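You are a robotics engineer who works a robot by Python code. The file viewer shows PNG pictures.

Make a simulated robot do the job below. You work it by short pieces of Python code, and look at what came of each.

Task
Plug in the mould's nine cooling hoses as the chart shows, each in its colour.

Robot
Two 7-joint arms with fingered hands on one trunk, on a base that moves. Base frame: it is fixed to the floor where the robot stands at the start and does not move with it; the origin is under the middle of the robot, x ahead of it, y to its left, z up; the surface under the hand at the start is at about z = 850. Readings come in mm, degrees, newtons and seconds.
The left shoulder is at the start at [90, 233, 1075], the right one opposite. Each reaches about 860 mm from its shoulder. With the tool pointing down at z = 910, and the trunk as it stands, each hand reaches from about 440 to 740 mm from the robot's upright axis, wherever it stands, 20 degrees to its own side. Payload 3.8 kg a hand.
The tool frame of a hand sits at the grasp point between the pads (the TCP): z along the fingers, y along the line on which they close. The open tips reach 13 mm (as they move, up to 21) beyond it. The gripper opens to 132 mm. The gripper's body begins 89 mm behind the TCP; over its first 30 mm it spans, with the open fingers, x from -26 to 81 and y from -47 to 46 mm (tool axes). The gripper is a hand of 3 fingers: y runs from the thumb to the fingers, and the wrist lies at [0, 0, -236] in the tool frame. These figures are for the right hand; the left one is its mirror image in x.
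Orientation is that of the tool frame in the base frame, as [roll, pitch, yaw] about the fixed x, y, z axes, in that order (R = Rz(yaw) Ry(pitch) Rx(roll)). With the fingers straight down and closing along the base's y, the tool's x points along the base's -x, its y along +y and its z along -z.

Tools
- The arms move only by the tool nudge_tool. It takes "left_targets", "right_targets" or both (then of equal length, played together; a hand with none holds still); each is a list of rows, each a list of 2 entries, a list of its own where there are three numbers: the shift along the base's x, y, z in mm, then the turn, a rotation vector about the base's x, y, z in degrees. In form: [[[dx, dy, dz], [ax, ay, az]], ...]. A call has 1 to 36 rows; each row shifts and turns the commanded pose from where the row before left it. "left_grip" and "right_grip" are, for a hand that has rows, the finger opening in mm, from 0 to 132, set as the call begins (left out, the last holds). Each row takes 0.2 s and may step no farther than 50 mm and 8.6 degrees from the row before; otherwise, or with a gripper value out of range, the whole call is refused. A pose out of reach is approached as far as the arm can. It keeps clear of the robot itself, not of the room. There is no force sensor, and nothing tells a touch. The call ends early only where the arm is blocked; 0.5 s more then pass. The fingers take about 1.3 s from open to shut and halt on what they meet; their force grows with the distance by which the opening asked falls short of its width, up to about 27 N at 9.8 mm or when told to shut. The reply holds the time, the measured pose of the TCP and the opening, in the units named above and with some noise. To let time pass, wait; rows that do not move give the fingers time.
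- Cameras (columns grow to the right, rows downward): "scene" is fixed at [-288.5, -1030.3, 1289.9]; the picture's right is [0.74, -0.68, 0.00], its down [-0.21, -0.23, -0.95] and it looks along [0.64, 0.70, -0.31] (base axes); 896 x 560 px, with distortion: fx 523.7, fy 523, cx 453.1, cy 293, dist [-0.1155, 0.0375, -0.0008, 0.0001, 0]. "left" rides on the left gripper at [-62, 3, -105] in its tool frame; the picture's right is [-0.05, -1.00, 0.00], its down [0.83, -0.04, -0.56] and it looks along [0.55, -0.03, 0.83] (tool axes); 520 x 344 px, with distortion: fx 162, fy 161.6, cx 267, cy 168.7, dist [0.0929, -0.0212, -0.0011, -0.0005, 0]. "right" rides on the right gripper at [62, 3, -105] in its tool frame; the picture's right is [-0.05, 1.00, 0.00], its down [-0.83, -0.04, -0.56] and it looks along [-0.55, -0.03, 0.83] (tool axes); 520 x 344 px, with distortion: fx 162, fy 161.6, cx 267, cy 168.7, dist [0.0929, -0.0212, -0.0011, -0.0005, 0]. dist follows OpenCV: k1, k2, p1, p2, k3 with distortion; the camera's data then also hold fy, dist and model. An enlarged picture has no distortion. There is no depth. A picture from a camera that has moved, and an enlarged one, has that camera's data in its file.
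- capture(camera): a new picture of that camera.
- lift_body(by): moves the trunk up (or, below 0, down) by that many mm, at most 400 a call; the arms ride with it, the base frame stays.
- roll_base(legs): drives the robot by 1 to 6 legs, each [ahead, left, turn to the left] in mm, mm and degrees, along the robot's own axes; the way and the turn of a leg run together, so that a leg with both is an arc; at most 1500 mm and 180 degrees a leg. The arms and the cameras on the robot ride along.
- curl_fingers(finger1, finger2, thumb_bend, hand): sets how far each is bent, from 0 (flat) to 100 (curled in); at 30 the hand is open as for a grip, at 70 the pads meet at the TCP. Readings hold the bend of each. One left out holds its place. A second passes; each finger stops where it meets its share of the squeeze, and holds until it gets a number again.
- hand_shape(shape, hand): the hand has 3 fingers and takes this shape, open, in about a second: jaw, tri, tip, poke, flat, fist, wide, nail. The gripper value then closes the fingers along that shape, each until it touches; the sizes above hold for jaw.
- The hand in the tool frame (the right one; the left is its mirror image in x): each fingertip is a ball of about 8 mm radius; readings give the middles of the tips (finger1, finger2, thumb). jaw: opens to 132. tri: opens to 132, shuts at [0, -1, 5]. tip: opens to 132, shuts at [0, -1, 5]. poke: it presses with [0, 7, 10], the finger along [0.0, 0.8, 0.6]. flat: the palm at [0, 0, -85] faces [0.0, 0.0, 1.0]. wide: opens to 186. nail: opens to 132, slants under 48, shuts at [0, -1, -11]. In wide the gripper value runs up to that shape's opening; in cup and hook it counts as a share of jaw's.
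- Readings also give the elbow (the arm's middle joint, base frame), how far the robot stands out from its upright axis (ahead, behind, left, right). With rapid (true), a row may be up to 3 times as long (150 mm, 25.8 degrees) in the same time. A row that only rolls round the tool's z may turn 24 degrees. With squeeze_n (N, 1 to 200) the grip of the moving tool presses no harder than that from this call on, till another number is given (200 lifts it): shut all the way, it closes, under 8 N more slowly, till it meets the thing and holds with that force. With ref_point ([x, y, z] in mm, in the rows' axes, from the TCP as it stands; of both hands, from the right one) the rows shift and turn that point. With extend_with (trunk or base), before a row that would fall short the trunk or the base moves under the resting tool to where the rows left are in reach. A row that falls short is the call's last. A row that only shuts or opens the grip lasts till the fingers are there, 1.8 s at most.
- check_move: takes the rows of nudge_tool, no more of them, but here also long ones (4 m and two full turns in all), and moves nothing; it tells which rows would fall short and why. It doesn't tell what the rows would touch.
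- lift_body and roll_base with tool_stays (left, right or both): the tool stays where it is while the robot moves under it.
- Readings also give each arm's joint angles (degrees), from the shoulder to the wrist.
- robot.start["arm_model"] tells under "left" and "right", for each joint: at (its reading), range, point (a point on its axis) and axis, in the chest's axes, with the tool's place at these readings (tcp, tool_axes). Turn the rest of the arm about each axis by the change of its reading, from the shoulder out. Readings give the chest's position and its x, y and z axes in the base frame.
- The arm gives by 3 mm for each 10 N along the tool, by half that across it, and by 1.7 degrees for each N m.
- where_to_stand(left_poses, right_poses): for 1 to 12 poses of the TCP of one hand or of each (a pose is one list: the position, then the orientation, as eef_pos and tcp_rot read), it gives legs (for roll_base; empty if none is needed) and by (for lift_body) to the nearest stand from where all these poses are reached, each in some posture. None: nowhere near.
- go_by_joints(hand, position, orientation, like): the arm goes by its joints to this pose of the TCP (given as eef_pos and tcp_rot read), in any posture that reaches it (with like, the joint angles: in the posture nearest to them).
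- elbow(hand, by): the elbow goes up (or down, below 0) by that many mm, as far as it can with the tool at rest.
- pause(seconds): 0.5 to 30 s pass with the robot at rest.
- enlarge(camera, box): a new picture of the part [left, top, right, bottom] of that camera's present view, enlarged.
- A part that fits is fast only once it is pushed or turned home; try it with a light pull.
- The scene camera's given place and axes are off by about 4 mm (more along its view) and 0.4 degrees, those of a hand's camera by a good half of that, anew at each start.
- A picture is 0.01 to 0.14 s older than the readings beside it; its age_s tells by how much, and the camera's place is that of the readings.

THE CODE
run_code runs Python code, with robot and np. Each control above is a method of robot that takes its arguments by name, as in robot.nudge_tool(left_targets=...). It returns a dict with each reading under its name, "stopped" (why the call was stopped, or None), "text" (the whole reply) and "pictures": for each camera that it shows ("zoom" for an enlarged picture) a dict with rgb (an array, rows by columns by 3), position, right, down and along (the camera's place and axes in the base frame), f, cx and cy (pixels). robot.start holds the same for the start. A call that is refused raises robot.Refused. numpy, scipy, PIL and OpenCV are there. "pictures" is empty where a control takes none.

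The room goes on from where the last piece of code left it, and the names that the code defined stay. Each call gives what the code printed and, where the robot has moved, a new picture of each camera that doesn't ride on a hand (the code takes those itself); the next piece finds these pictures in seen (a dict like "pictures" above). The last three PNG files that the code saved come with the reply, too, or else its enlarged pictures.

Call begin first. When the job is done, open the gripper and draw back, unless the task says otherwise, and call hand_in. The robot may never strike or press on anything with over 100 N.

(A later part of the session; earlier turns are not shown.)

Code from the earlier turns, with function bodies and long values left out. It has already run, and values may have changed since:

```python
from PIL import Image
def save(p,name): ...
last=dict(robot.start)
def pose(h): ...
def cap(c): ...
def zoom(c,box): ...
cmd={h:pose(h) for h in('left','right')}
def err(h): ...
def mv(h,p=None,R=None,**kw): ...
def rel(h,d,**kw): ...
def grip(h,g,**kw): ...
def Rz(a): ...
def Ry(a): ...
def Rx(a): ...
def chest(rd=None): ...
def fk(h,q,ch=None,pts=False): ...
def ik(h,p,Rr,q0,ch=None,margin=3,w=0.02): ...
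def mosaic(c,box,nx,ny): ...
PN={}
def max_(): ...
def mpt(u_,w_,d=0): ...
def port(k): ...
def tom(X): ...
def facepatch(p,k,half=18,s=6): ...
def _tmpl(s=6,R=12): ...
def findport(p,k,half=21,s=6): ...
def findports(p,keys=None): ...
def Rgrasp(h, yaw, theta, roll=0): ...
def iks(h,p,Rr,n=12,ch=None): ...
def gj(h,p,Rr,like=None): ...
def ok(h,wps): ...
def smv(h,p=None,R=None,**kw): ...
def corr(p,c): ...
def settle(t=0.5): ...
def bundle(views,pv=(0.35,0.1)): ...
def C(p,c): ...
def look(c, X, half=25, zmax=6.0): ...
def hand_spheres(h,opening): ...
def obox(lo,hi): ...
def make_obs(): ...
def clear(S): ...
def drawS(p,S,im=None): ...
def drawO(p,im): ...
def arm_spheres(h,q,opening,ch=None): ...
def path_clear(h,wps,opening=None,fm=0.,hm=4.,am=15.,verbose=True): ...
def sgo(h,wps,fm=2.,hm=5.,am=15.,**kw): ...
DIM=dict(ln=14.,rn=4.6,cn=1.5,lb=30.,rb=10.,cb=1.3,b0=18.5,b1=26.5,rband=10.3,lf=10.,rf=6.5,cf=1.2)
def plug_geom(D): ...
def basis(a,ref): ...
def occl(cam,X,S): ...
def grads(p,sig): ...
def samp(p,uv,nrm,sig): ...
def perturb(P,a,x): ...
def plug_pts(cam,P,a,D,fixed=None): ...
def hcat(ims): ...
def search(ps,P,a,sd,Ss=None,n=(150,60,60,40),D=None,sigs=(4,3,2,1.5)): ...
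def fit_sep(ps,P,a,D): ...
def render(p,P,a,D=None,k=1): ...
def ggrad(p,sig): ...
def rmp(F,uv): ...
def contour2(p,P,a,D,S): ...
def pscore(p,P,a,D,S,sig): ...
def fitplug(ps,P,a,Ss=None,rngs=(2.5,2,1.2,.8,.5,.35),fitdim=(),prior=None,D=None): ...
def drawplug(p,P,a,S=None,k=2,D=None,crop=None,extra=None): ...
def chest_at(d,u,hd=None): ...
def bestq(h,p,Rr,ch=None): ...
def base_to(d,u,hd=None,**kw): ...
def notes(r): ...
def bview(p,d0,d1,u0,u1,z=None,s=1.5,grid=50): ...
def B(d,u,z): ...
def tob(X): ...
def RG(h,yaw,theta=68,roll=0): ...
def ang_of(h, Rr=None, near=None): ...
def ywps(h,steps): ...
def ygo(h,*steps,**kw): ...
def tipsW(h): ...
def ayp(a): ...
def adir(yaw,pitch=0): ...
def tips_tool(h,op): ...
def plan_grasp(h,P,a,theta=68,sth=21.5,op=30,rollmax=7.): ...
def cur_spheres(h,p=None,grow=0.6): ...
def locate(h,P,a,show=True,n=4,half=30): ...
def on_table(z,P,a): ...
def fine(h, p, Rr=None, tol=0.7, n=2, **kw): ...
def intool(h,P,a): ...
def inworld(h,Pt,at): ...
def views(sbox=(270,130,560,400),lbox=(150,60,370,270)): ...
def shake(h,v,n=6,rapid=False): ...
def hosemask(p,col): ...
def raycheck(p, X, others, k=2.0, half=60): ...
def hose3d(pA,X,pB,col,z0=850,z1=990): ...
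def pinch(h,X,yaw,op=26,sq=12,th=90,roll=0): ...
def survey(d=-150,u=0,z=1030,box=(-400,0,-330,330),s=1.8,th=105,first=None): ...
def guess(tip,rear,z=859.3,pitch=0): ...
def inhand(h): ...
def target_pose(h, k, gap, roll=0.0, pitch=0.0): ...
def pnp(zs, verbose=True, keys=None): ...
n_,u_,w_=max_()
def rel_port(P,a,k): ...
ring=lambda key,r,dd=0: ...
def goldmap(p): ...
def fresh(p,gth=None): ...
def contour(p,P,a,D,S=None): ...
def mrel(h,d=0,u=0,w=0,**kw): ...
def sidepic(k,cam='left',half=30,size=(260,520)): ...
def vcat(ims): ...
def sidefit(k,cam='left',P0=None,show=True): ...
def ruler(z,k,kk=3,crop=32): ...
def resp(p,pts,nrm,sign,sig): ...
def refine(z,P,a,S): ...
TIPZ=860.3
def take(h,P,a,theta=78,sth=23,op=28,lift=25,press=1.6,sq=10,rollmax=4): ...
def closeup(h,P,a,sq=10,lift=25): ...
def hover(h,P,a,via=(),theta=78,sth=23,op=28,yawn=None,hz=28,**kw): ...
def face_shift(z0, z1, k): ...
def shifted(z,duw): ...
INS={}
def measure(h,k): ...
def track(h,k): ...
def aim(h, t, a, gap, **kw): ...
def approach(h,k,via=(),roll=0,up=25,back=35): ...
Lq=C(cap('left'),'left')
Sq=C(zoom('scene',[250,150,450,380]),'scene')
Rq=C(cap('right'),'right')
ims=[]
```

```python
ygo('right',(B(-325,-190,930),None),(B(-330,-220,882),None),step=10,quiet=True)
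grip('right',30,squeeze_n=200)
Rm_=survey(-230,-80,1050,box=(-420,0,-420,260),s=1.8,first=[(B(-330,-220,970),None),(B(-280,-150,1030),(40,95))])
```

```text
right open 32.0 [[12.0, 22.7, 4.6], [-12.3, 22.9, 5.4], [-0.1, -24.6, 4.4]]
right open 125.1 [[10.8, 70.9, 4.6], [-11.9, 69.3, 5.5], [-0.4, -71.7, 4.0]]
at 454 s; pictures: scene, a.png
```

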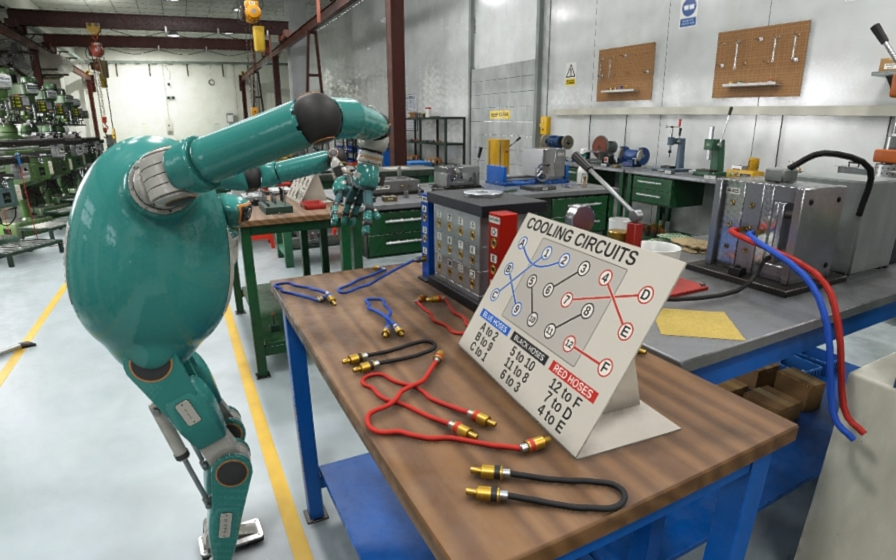

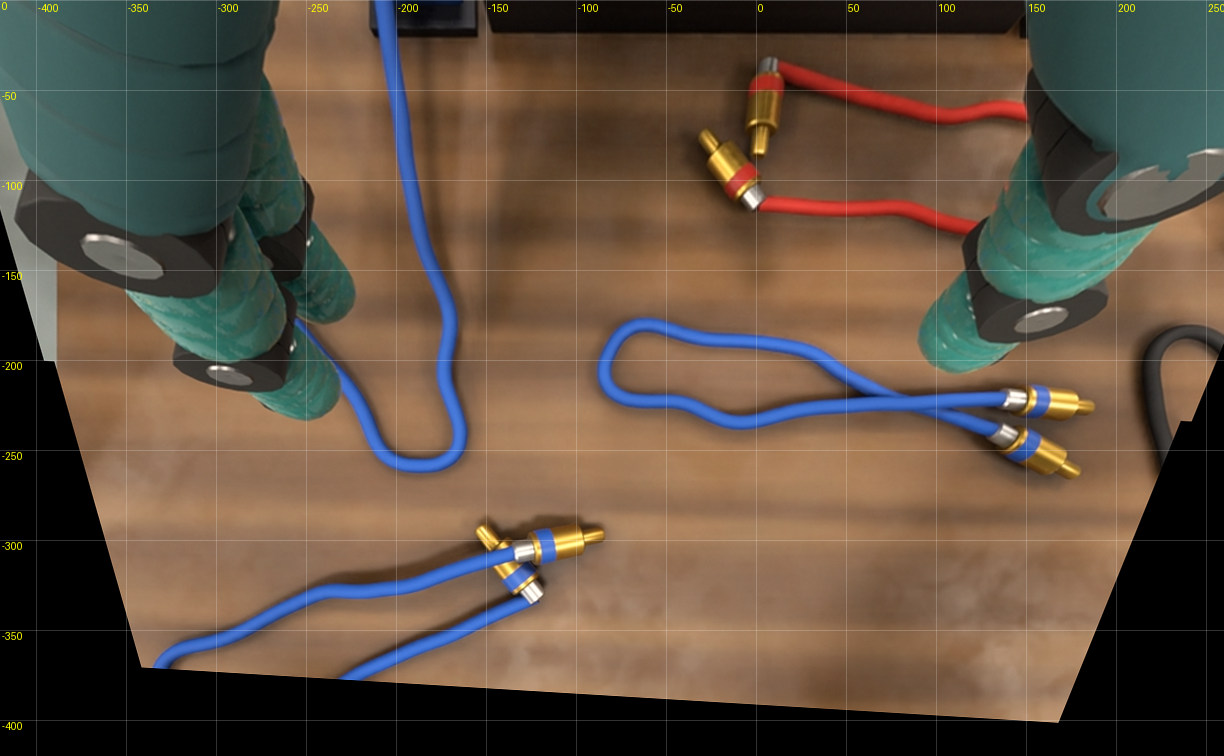

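```python
P,a=guess((-297,-86),(-307,-133),z=857,pitch=-15)
o=hover('right',P,a,hz=30)
if o: P,a,im=o
z=look('right',P-22*a,45)
def drawgrasp(z,h,P,a,theta=78,sth=23,op=28):
    zo,pg,ang=plan_grasp(h,P,a,theta,sth,op,4); Rr=RG(h,*ang); S=hand_spheres(h,op)[[0,3,12,15,24,27]]
    return drawS(z,np.c_[pg+S[:,:3]@Rr.T,S[:,3]]).rotate(180)
hcat([im,drawgrasp(z,'right',P,a).resize((676,451))]).save('a.png')
save(zoom('scene',[290,265,360,320]),'b.png')
```

```text
plug [-299.5  -98.   856.6] [-80.4 -21.9] scores [0.257, 0.257, 0.094, 0.055]
on table [-299.6  -98.8  858.6] -0.0134 q [106.6, 59.3, -105.0, 124.5, 92.9, -59.3, 70.5]
at 457 s; pictures: scene, a.png, b.png
```

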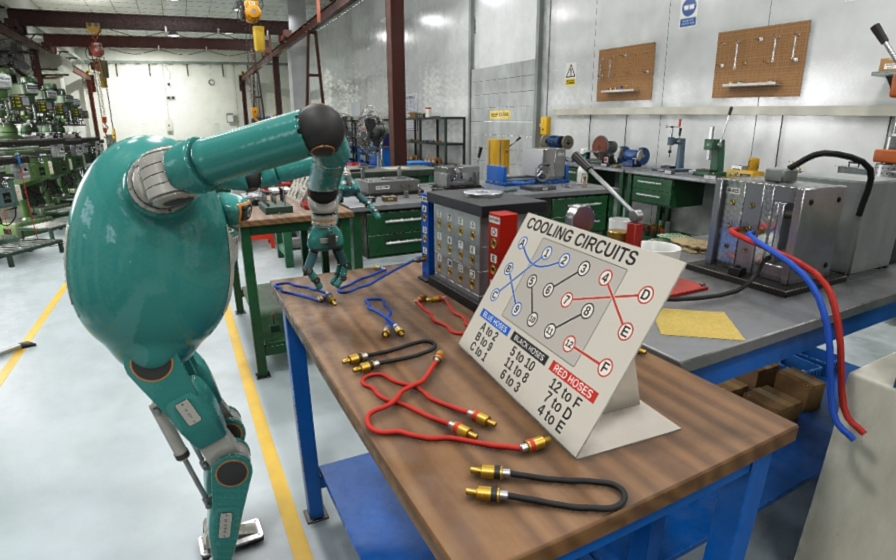

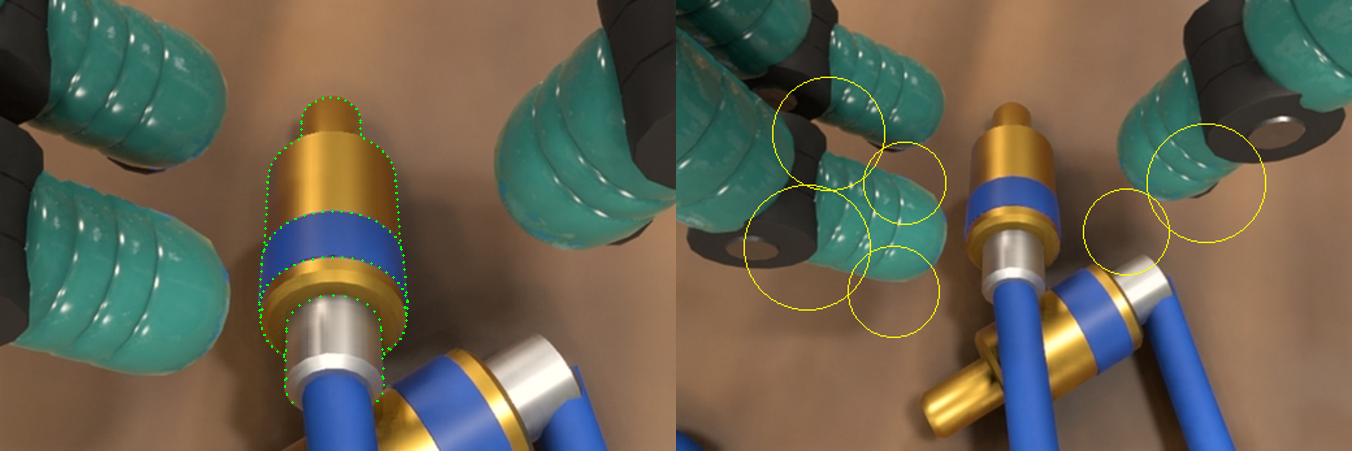

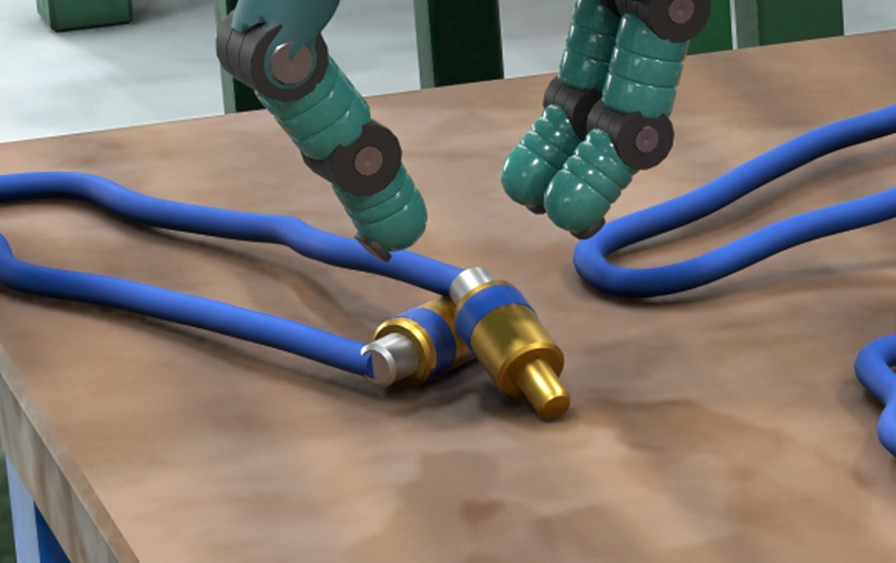

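```python
im=take('right',P+1.5*adir(10),a,theta=70,sth=22,op=24,lift=35); im.save('a.png')
```

```text
zo 0 ang [-80.4  91.9   0. ] at [ 0.9 -1.2 -1.4] cmd [ 1.5  1.5 -2.4] tips z [864.8 862.7 865.4]
right open 11.2 [[12.6, 13.8, 4.4], [-11.9, 14.6, 5.7], [0.1, -14.7, 3.9]]
lifted 10.4 [[12.6, 13.8, 4.4], [-11.9, 14.6, 5.7], [0.1, -14.7, 3.9]]
plug [-300.5  -97.8  889.1] [-86.5 -24.3] scores [0.28, 0.28, 0.278]
in hand P [-20.4  -2.   15. ] theta 67.4 side -5.4 s [35.9 13.  21.9] rad [12.8 16.4 15. ] lat [-13.1  18.9   9. ]
at 463 s; pictures: scene, a.png
```

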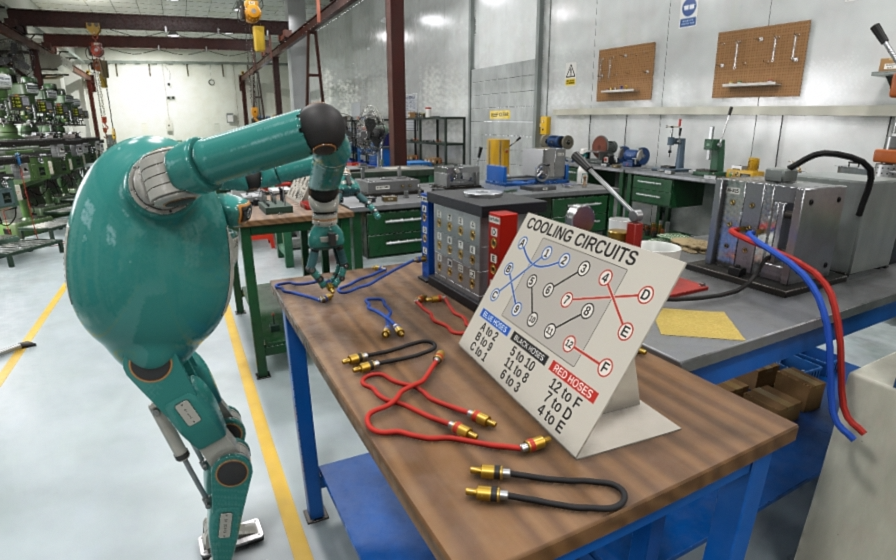

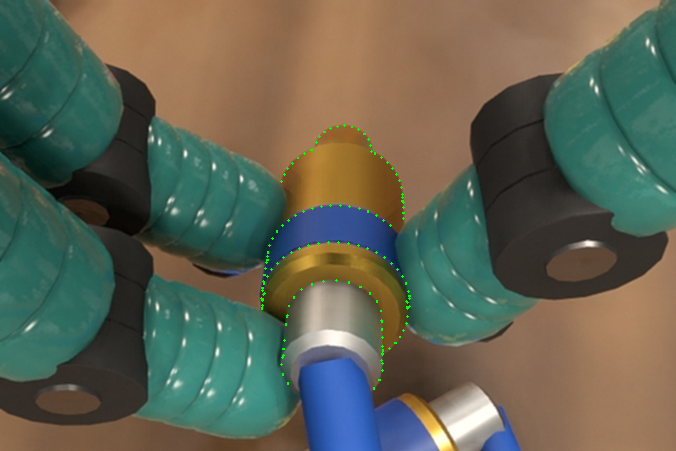

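```python
im=approach('right','9',via=[(B(-240,-90,940),(-50,75))]); im.save('a.png')
```

```text
q [106.5, 52.6, -107.2, 92.2, 83.1, -49.9, -28.4] 10.4
tip [-30.1   3.5   2.4] ang [-0.4  0.4] port off [ 0.2 -0.2] score 0.271 theta 67.5 s [33.9 11.  19.9]
tip [-20.2  -0.1   0.1] ang [ 0.2 -0.2] port off [ 0.  -0.8] score 0.277 theta 67.4 s [35.1 12.2 21.1]
at 469 s; pictures: scene, a.png
```

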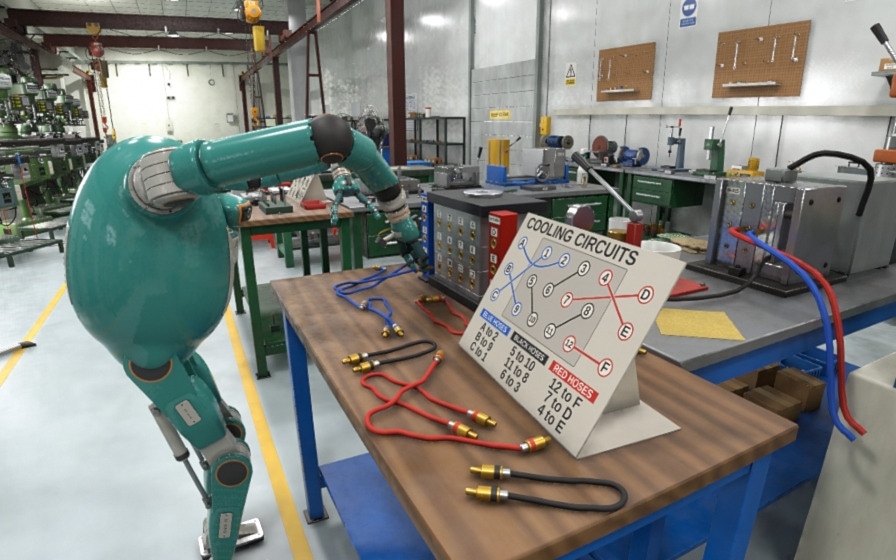

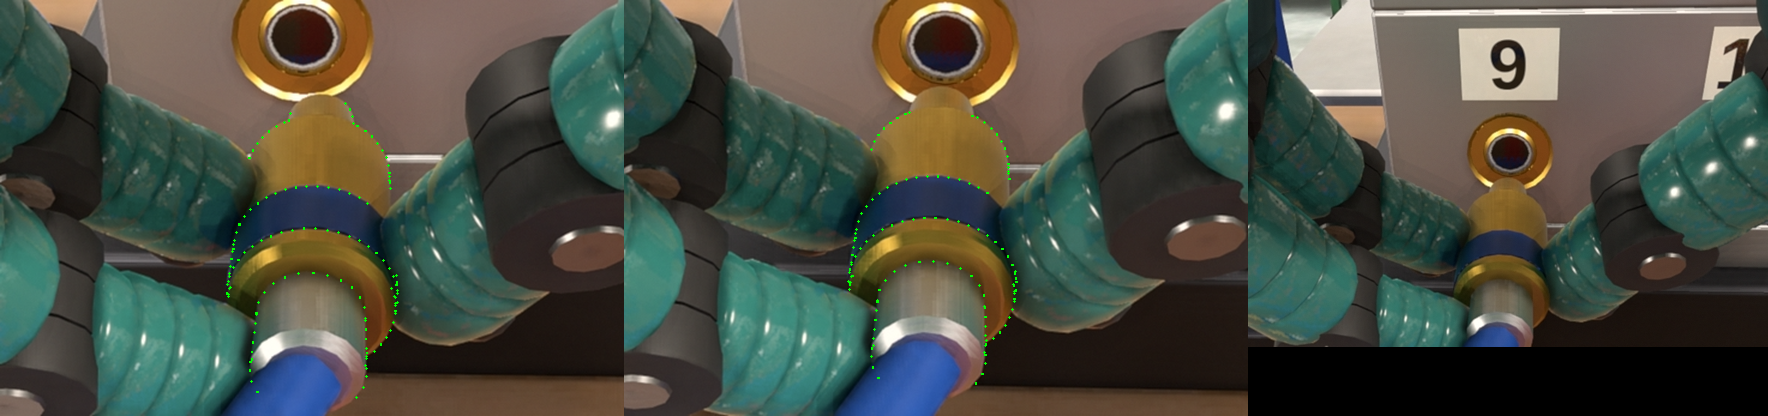

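```python
DIN=dict(DIM); DIN.update(ln=0.3,cn=0.1)
def gapof(z,k,S=None,lo=-14,hi=3):
    z=fresh(z,(0.0,0.13)); z['rings']=True
    gs=np.arange(lo,hi,0.5); sc=[pscore(z,port(k)+g*n_,n_,DIN,S,1.5) for g in gs]; g=gs[int(np.argmax(sc))]
    best=max((pscore(z,port(k)+(g+dg)*n_+du*u_,n_,DIN,S,1.0),g+dg,du) for dg in(-.4,-.2,0,.2,.4) for du in(-.6,0,.6))
    return best[1],best[0],z
def lag(h): return tom(cmd[h][0])-tom(pose(h)[0])
def enter(h,k):
    t=INS['t']; mrel(h,-3.5-t[0],-t[1],-t[2],step=6); settle()
    for i in range(3):
        t,sc,z=track(h,k)
        if sc<0.6: return False,z
        if np.abs(t[1:]).max()<0.9: break
        mrel(h,-2.5,-t[1]*0.9,-t[2]*0.9); mrel(h,2.5); settle()
    l0=lag(h); mrel(h,7.5-t[0],step=3)
    t,sc,z=track(h,k); g,s,z=gapof(z,k,cur_spheres(h)); print('gap',round(g,1),round(s,3),'lag',lag(h)-l0); INS['l0']=l0; INS['g']=g
    return (g>-9.5 and s>0.12),z
def drive(h,k,maxlag=10.5):
    grip(h,0,squeeze_n=200); g=INS['g']; zs=[]
    for i,st in enumerate([max(3,-g+2),3,2.5,2,2,2,2]):
        mrel(h,st,step=3)
        t,sc,z=track(h,k); g,s,z=gapof(z,k,cur_spheres(h)); l=lag(h)-INS['l0']; print('  gap',round(g,1),round(s,3),'lag',l,'open',last[h+'_opening']); zs.append(z)
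        if g>-0.3 and l[0]>3.5 or l[0]>maxlag or s<0.1: break
    INS['g']=g
    return g,drawplug(z,port(k)+g*n_,n_,cur_spheres(h),k=1.2,D=DIN).rotate(180)
def release(h,k,side=0):
    l=lag(h)-INS['l0']; mrel(h,-l[0],step=3,squeeze_n=10,grip=0); p0=tom(pose(h)[0])
    mrel(h,-3,step=3); print('pull: moved',tom(pose(h)[0])-p0,'lag',lag(h)-INS['l0'])
    mrel(h,2,step=3); grip(h,27,squeeze_n=200)
    zt=-cmd[h][1][:,2]; rel(h,zt*22-3*n_,step=8,quiet=True); rel(h,zt*12-12*n_,step=12,quiet=True); settle()
    z=look(h,port(k)-8*n_+4*w_,36); sh,sc=face_shift(INS['z'],z,k); g,s,z=gapof(shifted(z,sh),k,cur_spheres(h)); print('SEATED gap',round(g,1),round(s,3),'match',round(float(sc),2))
    return drawplug(z,port(k)+g*n_,n_,cur_spheres(h),k=1.2,D=DIN).rotate(180)
okk,z=enter('right','9'); ims=[Image.fromarray(z['rgb']).rotate(180)]
if okk:
    g,im=drive('right','9'); ims.append(im)
ims.append(sidepic('9','scene',45).resize((663,416)))
hcat(ims).save('a.png')
```

```text
track tip [-3.8  1.3 -0.8] ang [ 0.2 -0.2] match 0.93
track tip [-5.5 -0.5  1.3] ang [ 0.2 -0.2] match 0.92
track tip [-3.4 -0.1 -0.7] ang [ 0.1 -0.2] match 0.93
track tip [ 4.8 -0.6 -1.1] ang [ 0.2 -0.4] match 0.88
gap -10.9 0.259 lag [ 1.3  0.9 -0.5]
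at 475 s; pictures: scene, a.png
```

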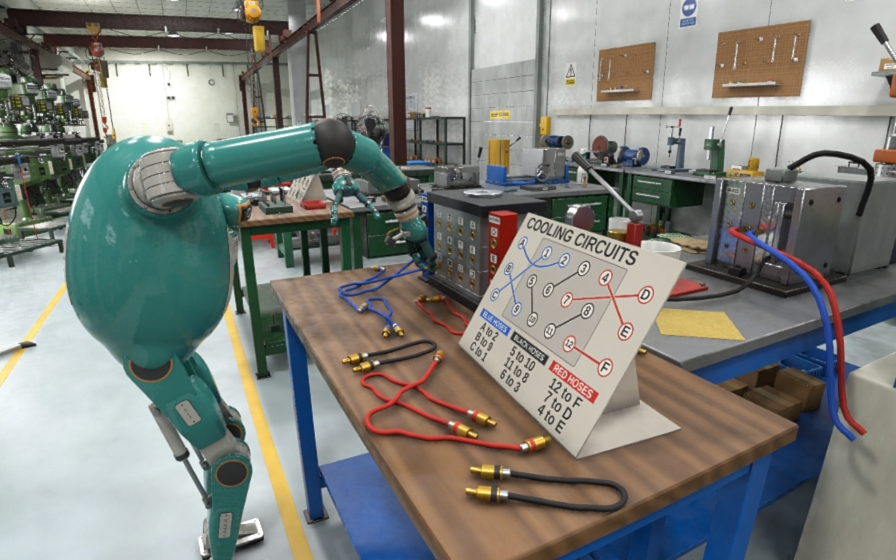

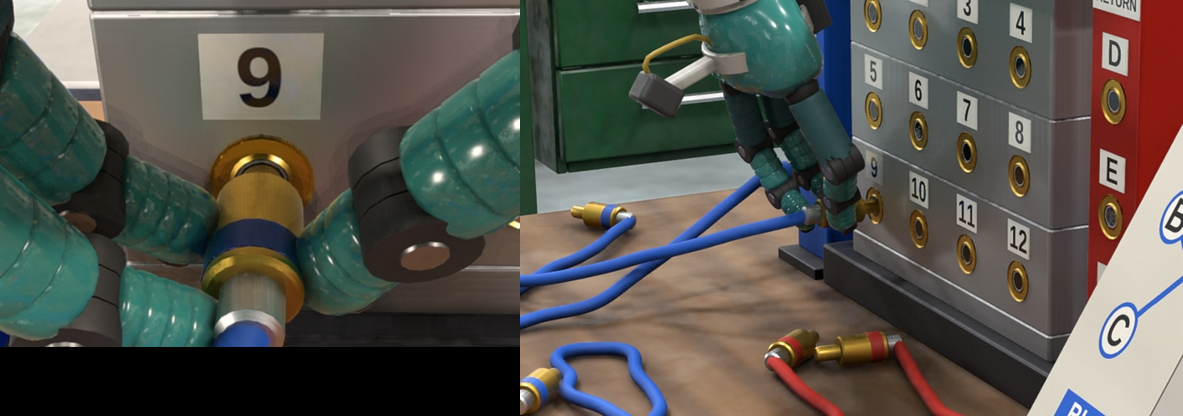

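```python
mrel('right',2.5,0.3,0.6,step=3); INS['g']=-7
g,im=drive('right','9')
hcat([im,sidepic('9','scene',45).resize((663,416))]).save('a.png')
```

```text
right open 11.2 [[13.0, 11.6, 5.0], [-11.2, 12.6, 4.2], [0.6, -13.6, 3.2]]
track tip [11.7 -0.6 -1.2] ang [ 0.2 -0.8] match 0.85
  gap -4.6 0.091 lag [7.9 0.5 0.5] open 11.3
at 477 s; pictures: scene, a.png
```

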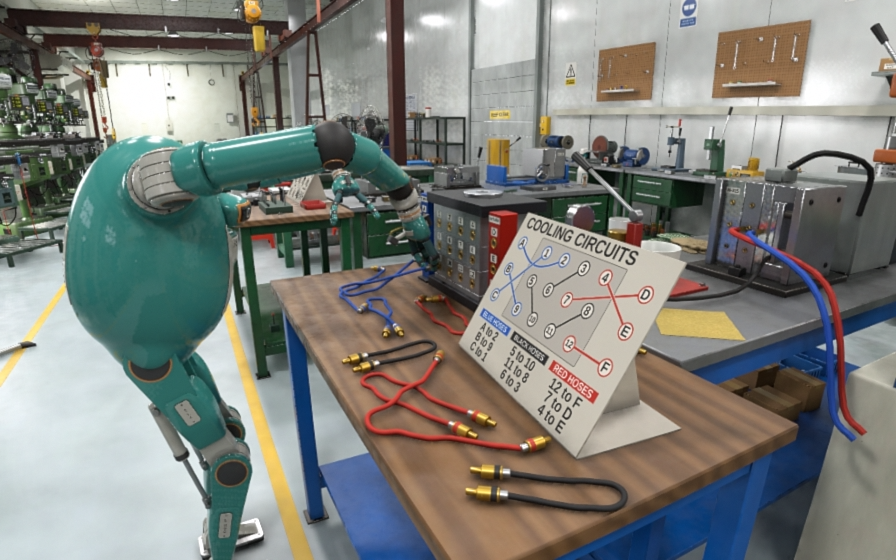

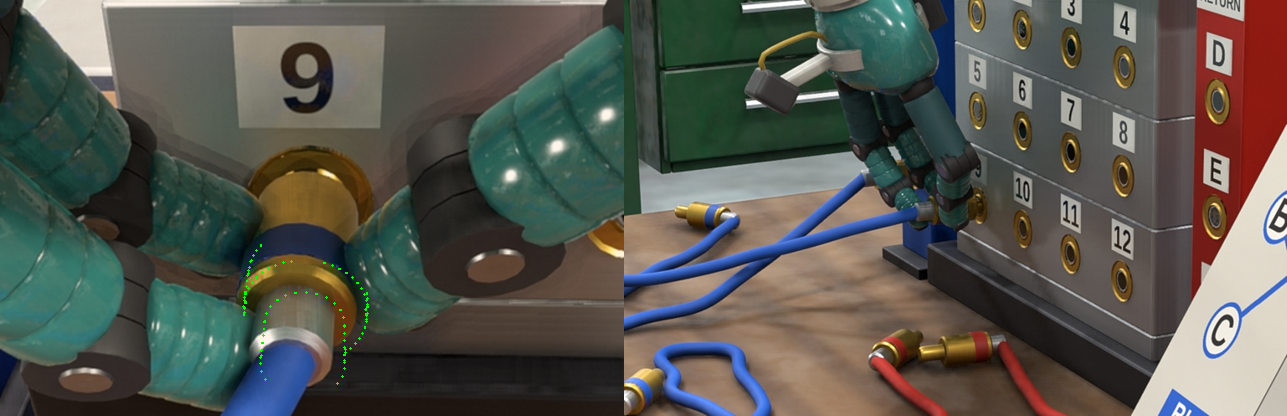

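```python
def gapof(z,k,S=None,lo=-14,hi=3):
    z=fresh(z,(0.02,0.14)); z['rings']=False; res=[]
    pr=lambda P,a: np.r_[(tom(P)[1:]-PN[k])/0.25,np.array(ayp(a))/3.]
    for g0 in(-9,-5,-2,0.5):
        P,a=fitplug([z],port(k)+g0*n_,n_,Ss=[S],D=DIN,prior=pr,rngs=(2.5,1.5,.8,.5)); res.append((pscore(z,P,a,DIN,S,1.0),P,a))
    s,P,a=max(res,key=lambda t:t[0]); INS['Pa']=(P,a); INS['tilt']=np.array(ayp(a))
    return tom(P)[0],s,z
def showgap(h,z,k=1.2): return drawplug(z,*INS['Pa'],cur_spheres(h),k=k,D=DIN).rotate(180)
def state(h,k):
    t,sc,z=track(h,k); g,s,z=gapof(z,k,cur_spheres(h)); l=lag(h)-INS['l0']; print('  gap',round(g,1),'tilt',INS['tilt'],round(s,3),'lag',l,'open',last[h+'_opening']); return t,g,s,l,z
t,g,s,l,z=state('right','9'); ims=[showgap('right',z)]
for i in range(2):
    mrel('right',1.5,0.8*(i==0),0.3,step=3); t,g,s,l,z=state('right','9'); ims.append(showgap('right',z))
hcat(ims).save('a.png')
```

```text
track tip [11.7 -0.6 -1.2] ang [ 0.2 -0.8] match 0.85
  gap -3.3 tilt [-1.5 -0.2] 0.239 lag [7.9 0.5 0.5] open 11.3
track tip [14.2 -0.1 -0.2] ang [ 0.3 -0.7] match 0.82
  gap 0.0 tilt [-0.5 -0.1] 0.236 lag [ 4.6  1.8 -0.1] open 11.3
track tip [14.4 -0.1 -0.4] ang [ 0.3 -0.8] match 0.82
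  gap -0.2 tilt [-0.5 -0.5] 0.236 lag [6.  1.8 0.4] open 11.3
at 478 s; pictures: scene, a.png
```

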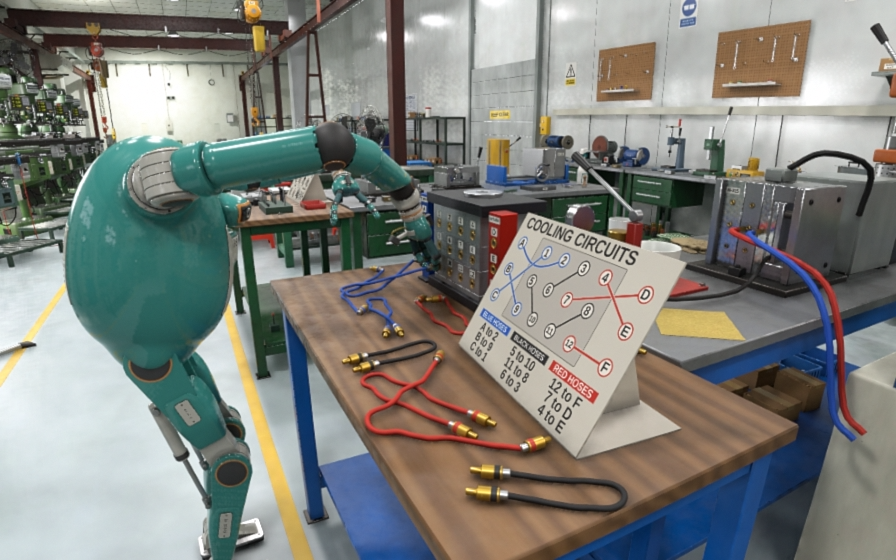

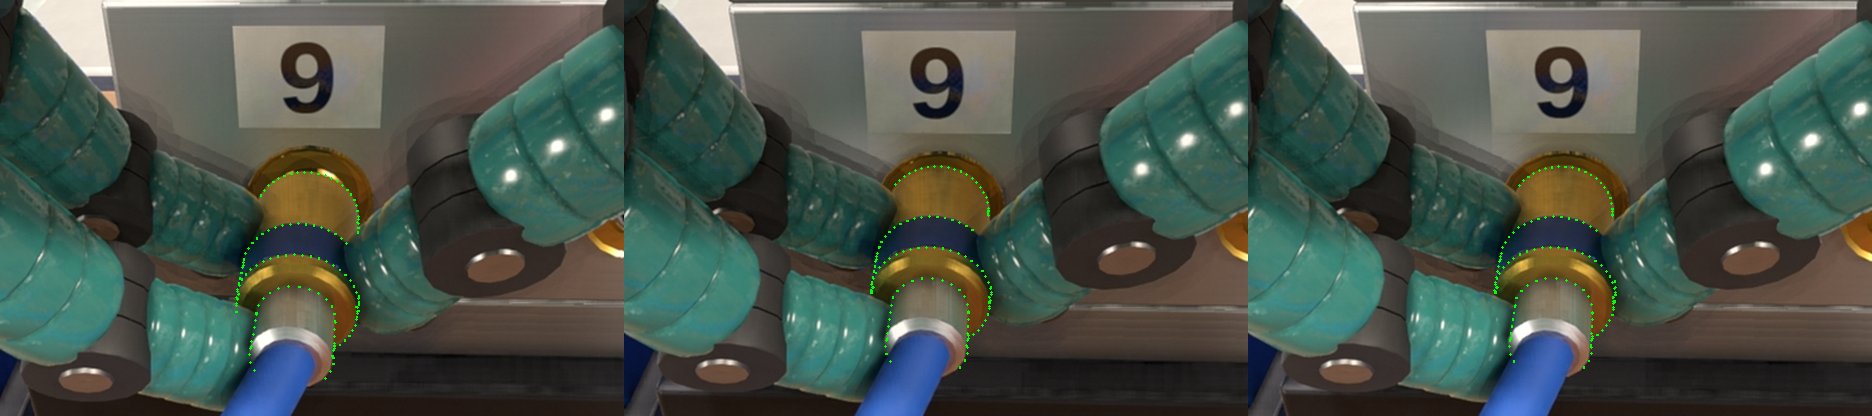

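```python
def enter(h,k):
    t=INS['t']; mrel(h,-4-t[0],-t[1],-t[2],step=6); settle()
    for i in range(3):
        t,sc,z=track(h,k)
        if sc<0.6: return False,z
        if np.abs(t[1:]).max()<1.0: break
        mrel(h,-2.5,-t[1]*0.6,-t[2]*0.6); mrel(h,2.5); settle()
    else:
        t,sc,z=track(h,k)
        if np.abs(t[1:]).max()>1.5: return False,z
    INS['l0']=lag(h)+[1,0,0]; mrel(h,9-t[0],-0.3*t[1],-0.3*t[2],step=3)
    t,g,s,l,z=state(h,k); INS['g']=g
    return (t[0]>3.5 and g>-11 and s>0.12),z
def drive(h,k,maxlag=10.5):
    grip(h,0,squeeze_n=200); g=INS['g']
    for i,st in enumerate([max(3,-g-1),3,2,2,2,2,2,1.5]):
        mrel(h,st,0.35*np.clip(-INS['tilt'][0],-2,2),0.35*np.clip(INS['tilt'][1],-2,2),step=3); gp=g
        t,g,s,l,z=state(h,k)
        if (g>-1.0 and l[0]>4.5) or l[0]>maxlag or s<0.1: break
    INS['g']=g
    return g,showgap(h,z)
def release(h,k):
    l=lag(h)-INS['l0']; mrel(h,-l[0],step=3,squeeze_n=10,grip=0); p0=tom(pose(h)[0])
    mrel(h,-4,step=3); t,g,s,l,z=state(h,k); print('pull: moved',tom(pose(h)[0])-p0)
    mrel(h,2.5,step=3); grip(h,27,squeeze_n=200)
    zt=-cmd[h][1][:,2]; rel(h,zt*22-3*n_,step=8,quiet=True); rel(h,zt*12-12*n_,step=12,quiet=True); settle()
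    z=look(h,port(k)-8*n_+4*w_,36); sh,sc=face_shift(INS['z'],z,k); g,s,z=gapof(shifted(z,sh),k,cur_spheres(h)); print('SEATED gap',round(g,1),INS['tilt'],round(s,3),'match',round(float(sc),2))
    return showgap(h,z)
im=release('right','9'); im.save('b.png')
Rm_=survey(-190,-80,1040,box=(-420,0,-420,260),s=1.6,first=[(B(-110,-90,1020),None)])
```

```text
track tip [14.2  0.2  0.6] ang [ 0.2 -0.1] match 0.84
  gap 0.4 tilt [ 0.2 -0.7] 0.237 lag [-3.1  1.  -0.9] open 10.5
pull: moved [-0.4  0.6  0.7]
right open 28.1 [[12.1, 21.6, 4.7], [-12.4, 22.1, 5.3], [-0.7, -23.1, 3.7]]
SEATED gap -1.5 [-0.7  0.8] 0.247 match 0.9
right open 123.9 [[12.2, 70.1, 5.6], [-11.4, 71.3, 4.8], [0.2, -72.3, 3.5]]
at 487 s; pictures: scene, b.png, a.png
```

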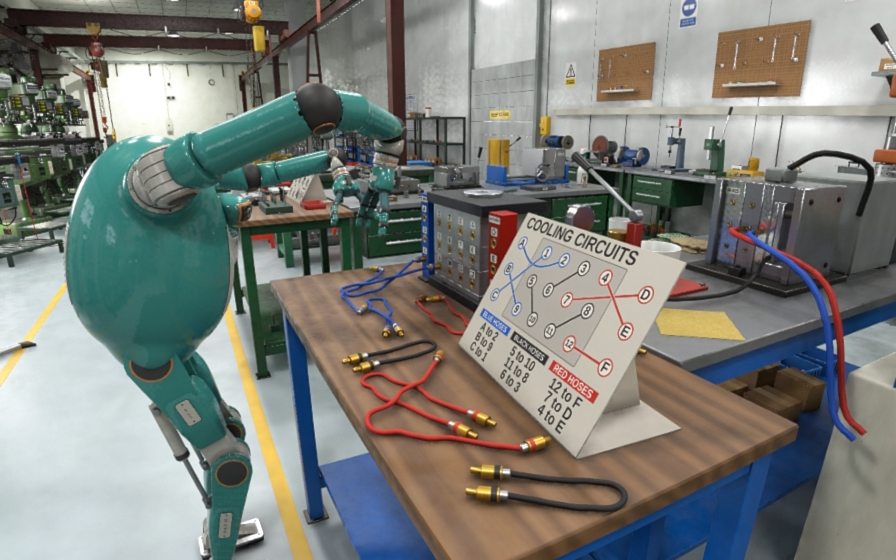

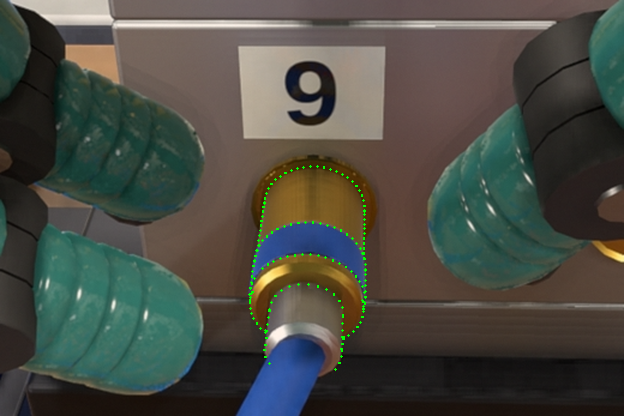

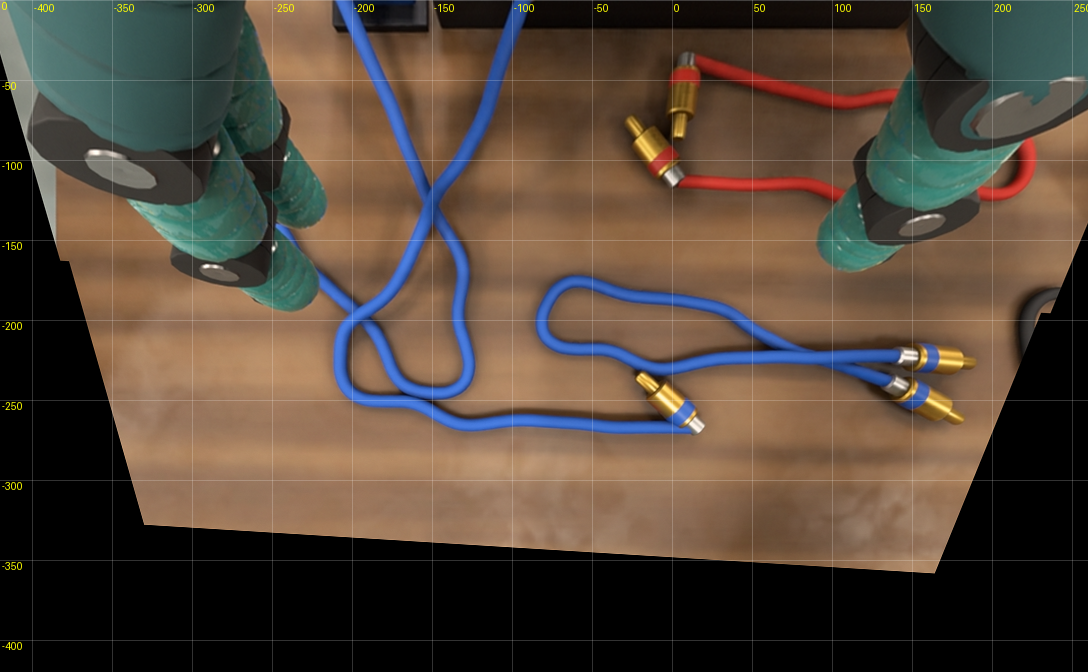

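```python
ygo('right',(B(-241,-58,920),(-90,90)),grip=6,quiet=True)
ygo('right',(B(-241,-58,866.5),None),step=10,fm=-1)
ygo('right',(B(-203,-58,866.5),None),step=8,fm=-1)
ygo('right',(B(-210,-58,866.5),None),(B(-210,-58,920),None),step=12,fm=-1,quiet=True)
P,a=guess((-234,-20),(-267,17))
o=hover('right',P,a,hz=35); P,a,im=o
z=look('right',P-15*a,55); hcat([im,Image.fromarray(z['rgb']).rotate(180)]).save('a.png')
```

```text
right [368.8  36.  869.5] [-179.5    0.    75.1] e [-0.8 -3.4  3. ] [0.1 0.5 0. ] open 5.5 q [115.1, 57.1, -124.7, 111.8, 101.3, -47.5, 64.9]
right [404.   26.2 868.1] [-179.5   -0.1   75.1] e [-2.3 -3.4  1.6] [0.2 0.5 0. ] open 6.1 q [112.1, 54.3, -122.6, 102.4, 106.4, -49.5, 57.2]
plug [-240.8  -11.7  858.1] [46.3  1.1] scores [0.238, 0.237, 0.237, 0.236]
on table [-241.6  -10.7  859.7] -0.0124 q [109.5, 82.2, -120.1, 120.5, 98.3, -43.9, -87.5]
at 500 s; pictures: scene, a.png
```

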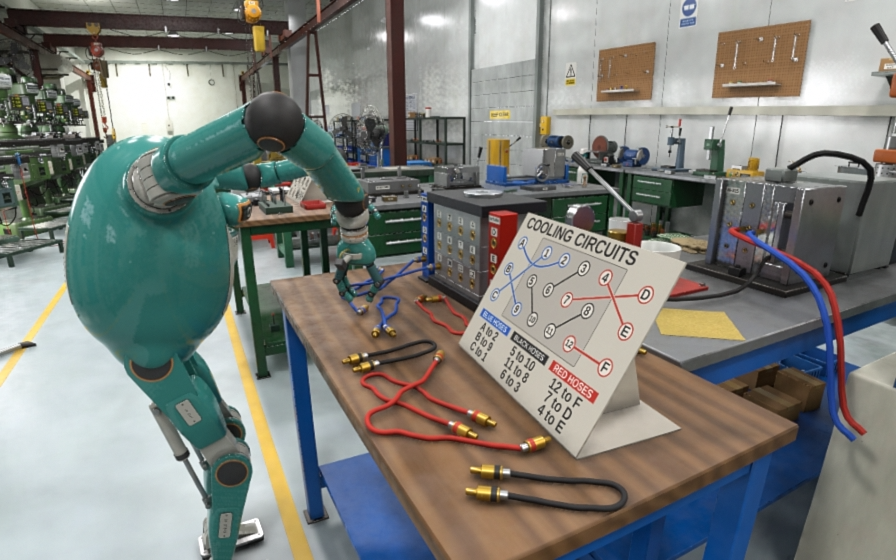

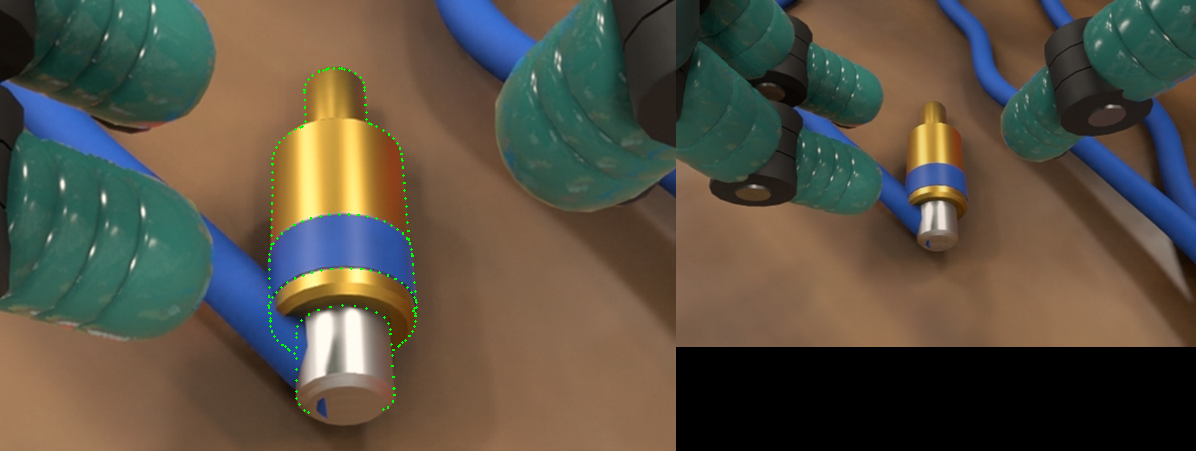

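```python
def twist(h,P,a,newyaw,newrear=None,psi=None,op=66,lift=16):
    # end-to-end grip, fingers at the nose; the plug is put down with heading newyaw, ferrule at newrear (d,u)
    yaw,pitch=ayp(a); ah=adir(yaw); sg=1 if h=='right' else -1; psi0=yaw-90*sg
    if psi is not None: psi0+=360*np.round((psi-psi0)/360)
    c=P-17*ah; c[2]=TIPZ+4.6
    if not ygo(h,(c+[0,0,45],(psi0,90)),grip=op,squeeze_n=200,quiet=True): return None
    if not path_clear(h,[(c,None)],op,-1.5,3,8): return None
    mv(h,c+[0,0,8],step=10,quiet=True); e=np.clip(err(h)[0],-3,3); mv(h,c-e-[0,0,0.5],step=4,quiet=True); print('at',pose(h)[0]-c)
    z1=look(h,c,45); grip(h,0,squeeze_n=7)
    rel(h,[0,0,lift],step=5,quiet=True); z2=look(h,c+[0,0,lift],45); print(last[h+'_opening'])
    rear=P-38*ah; rear2=rear if newrear is None else B(newrear[0],newrear[1],0); dy=newyaw-yaw; n=int(np.ceil(abs(dy)/20)+1); e=cmd[h][0]-c-[0,0,lift]
    wps=[]
    for t in np.arange(1,n+1)/n:
        p=rear*(1-t)+rear2*t+21*adir(yaw+dy*t); p[2]=c[2]+lift; wps.append((p+e,RG(h,psi0+dy*t,90)))
    if last[h+'_opening']>25 and sgo(h,wps,step=10,astep=6,quiet=True): pass
    rel(h,[0,0,-lift+1],step=4,quiet=True); z3=look(h,cmd[h][0],45); grip(h,op,squeeze_n=200); rel(h,[0,0,45],step=12,quiet=True)
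    ah=adir(newyaw); P2=rear2+38*ah; P2[2]=859.3
    return P2,ah,hcat([Image.fromarray(z['rgb']).rotate(180) for z in(z1,z2,z3)])
o=twist('right',P,a,-70,(-290,15))
if o: P,a,im=o; im.save('a.png')
```

```text
at [ 0.9 -0.7 -0.1]
right open 31.7 [[11.9, 25.1, 6.2], [-11.6, 24.4, 6.0], [0.3, -25.8, 3.4]]
32.8
right open 70.4 [[12.5, 46.2, 5.1], [-12.1, 46.4, 4.0], [0.3, -42.3, 4.2]]
at 517 s; pictures: scene, a.png
```

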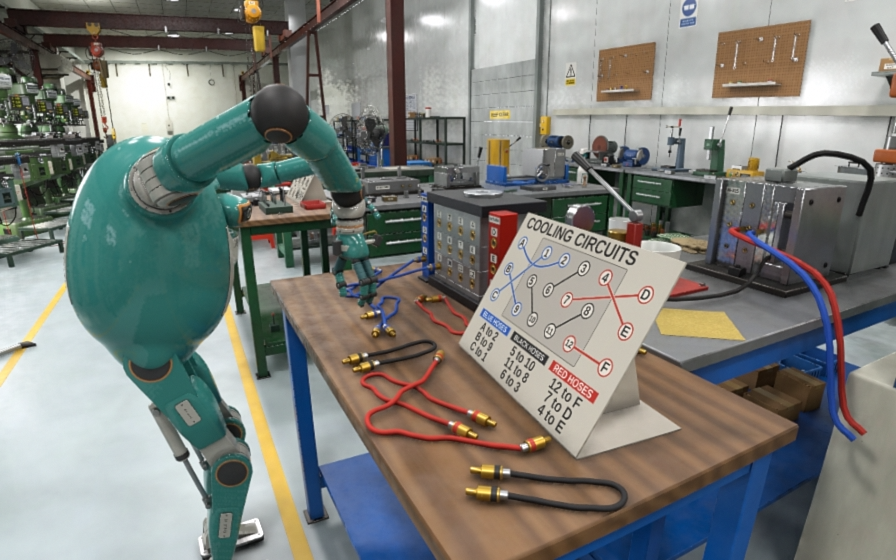

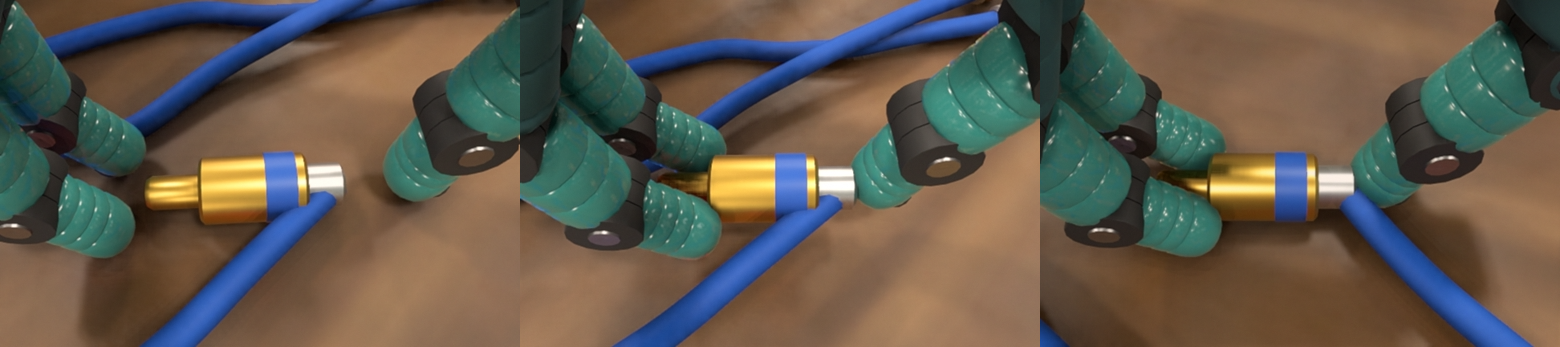

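```python
o=hover('right',P,a,hz=45); P,a,im=o
z=look('right',P-22*a,50); hcat([im,drawgrasp(z,'right',P,a).resize((676,451))]).save('a.png')
```

```text
plug [-278.    52.6  857.2] [-75.7 -16.7] scores [0.014, 0.014, 0.013, 0.005]
on table [-278.4   51.7  858.8] -0.0117 q [117.7, 75.6, -122.6, 131.1, 79.7, -62.5, 57.2]
at 521 s; pictures: scene, a.png
```

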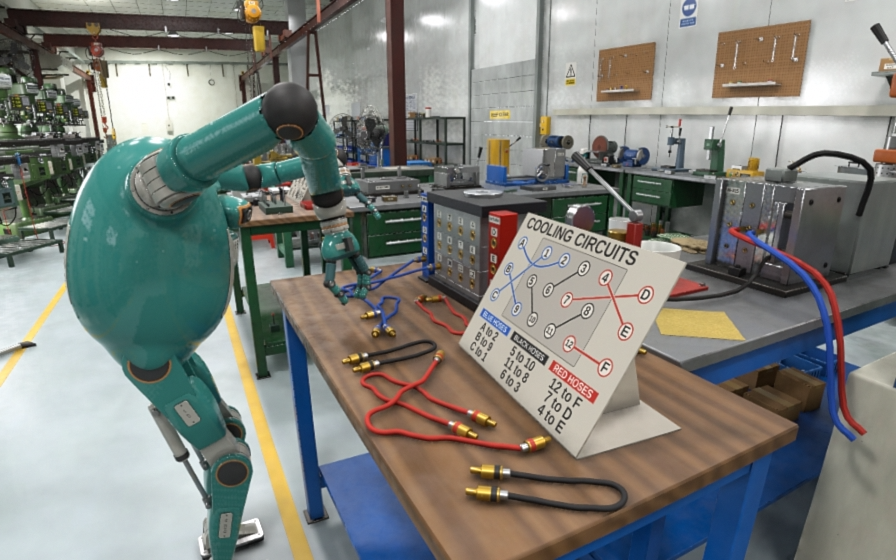

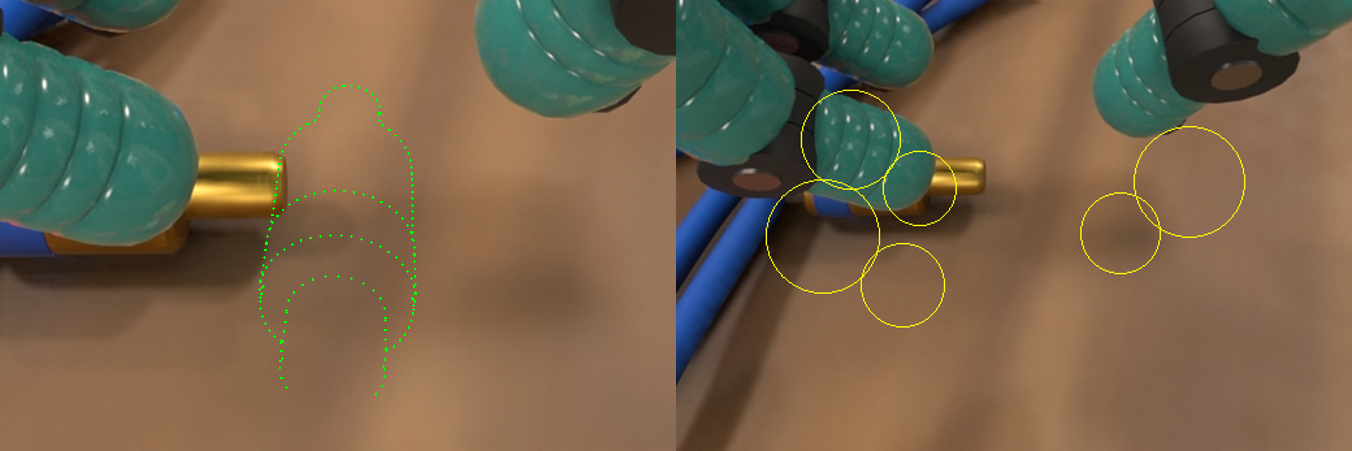

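```python
def topat(d,u,half=90,z=960,yaw=None,op=110):
    yaw=ang_of('right')[0] if yaw is None else yaw; f=adir(yaw)
    ygo('right',(cmd['right'][0]*[1,1,0]+[0,0,max(z,cmd['right'][0][2])],None),(B(d,u,z)+35*f,(yaw,105)),quiet=True); grip('right',op)
    p=look('right',B(d,u,859),half*0.95); bview(p,d-half,d+half,u-half*1.2,u+half*1.2,z=859,s=330/half,grid=20).save('a.png'); return p
Rq=topat(-235,10,yaw=0)
```

```text
right open 109.6 [[11.8, 62.7, 5.4], [-12.1, 63.2, 3.8], [0.5, -63.6, 3.6]]
at 526 s; pictures: scene, a.png
```

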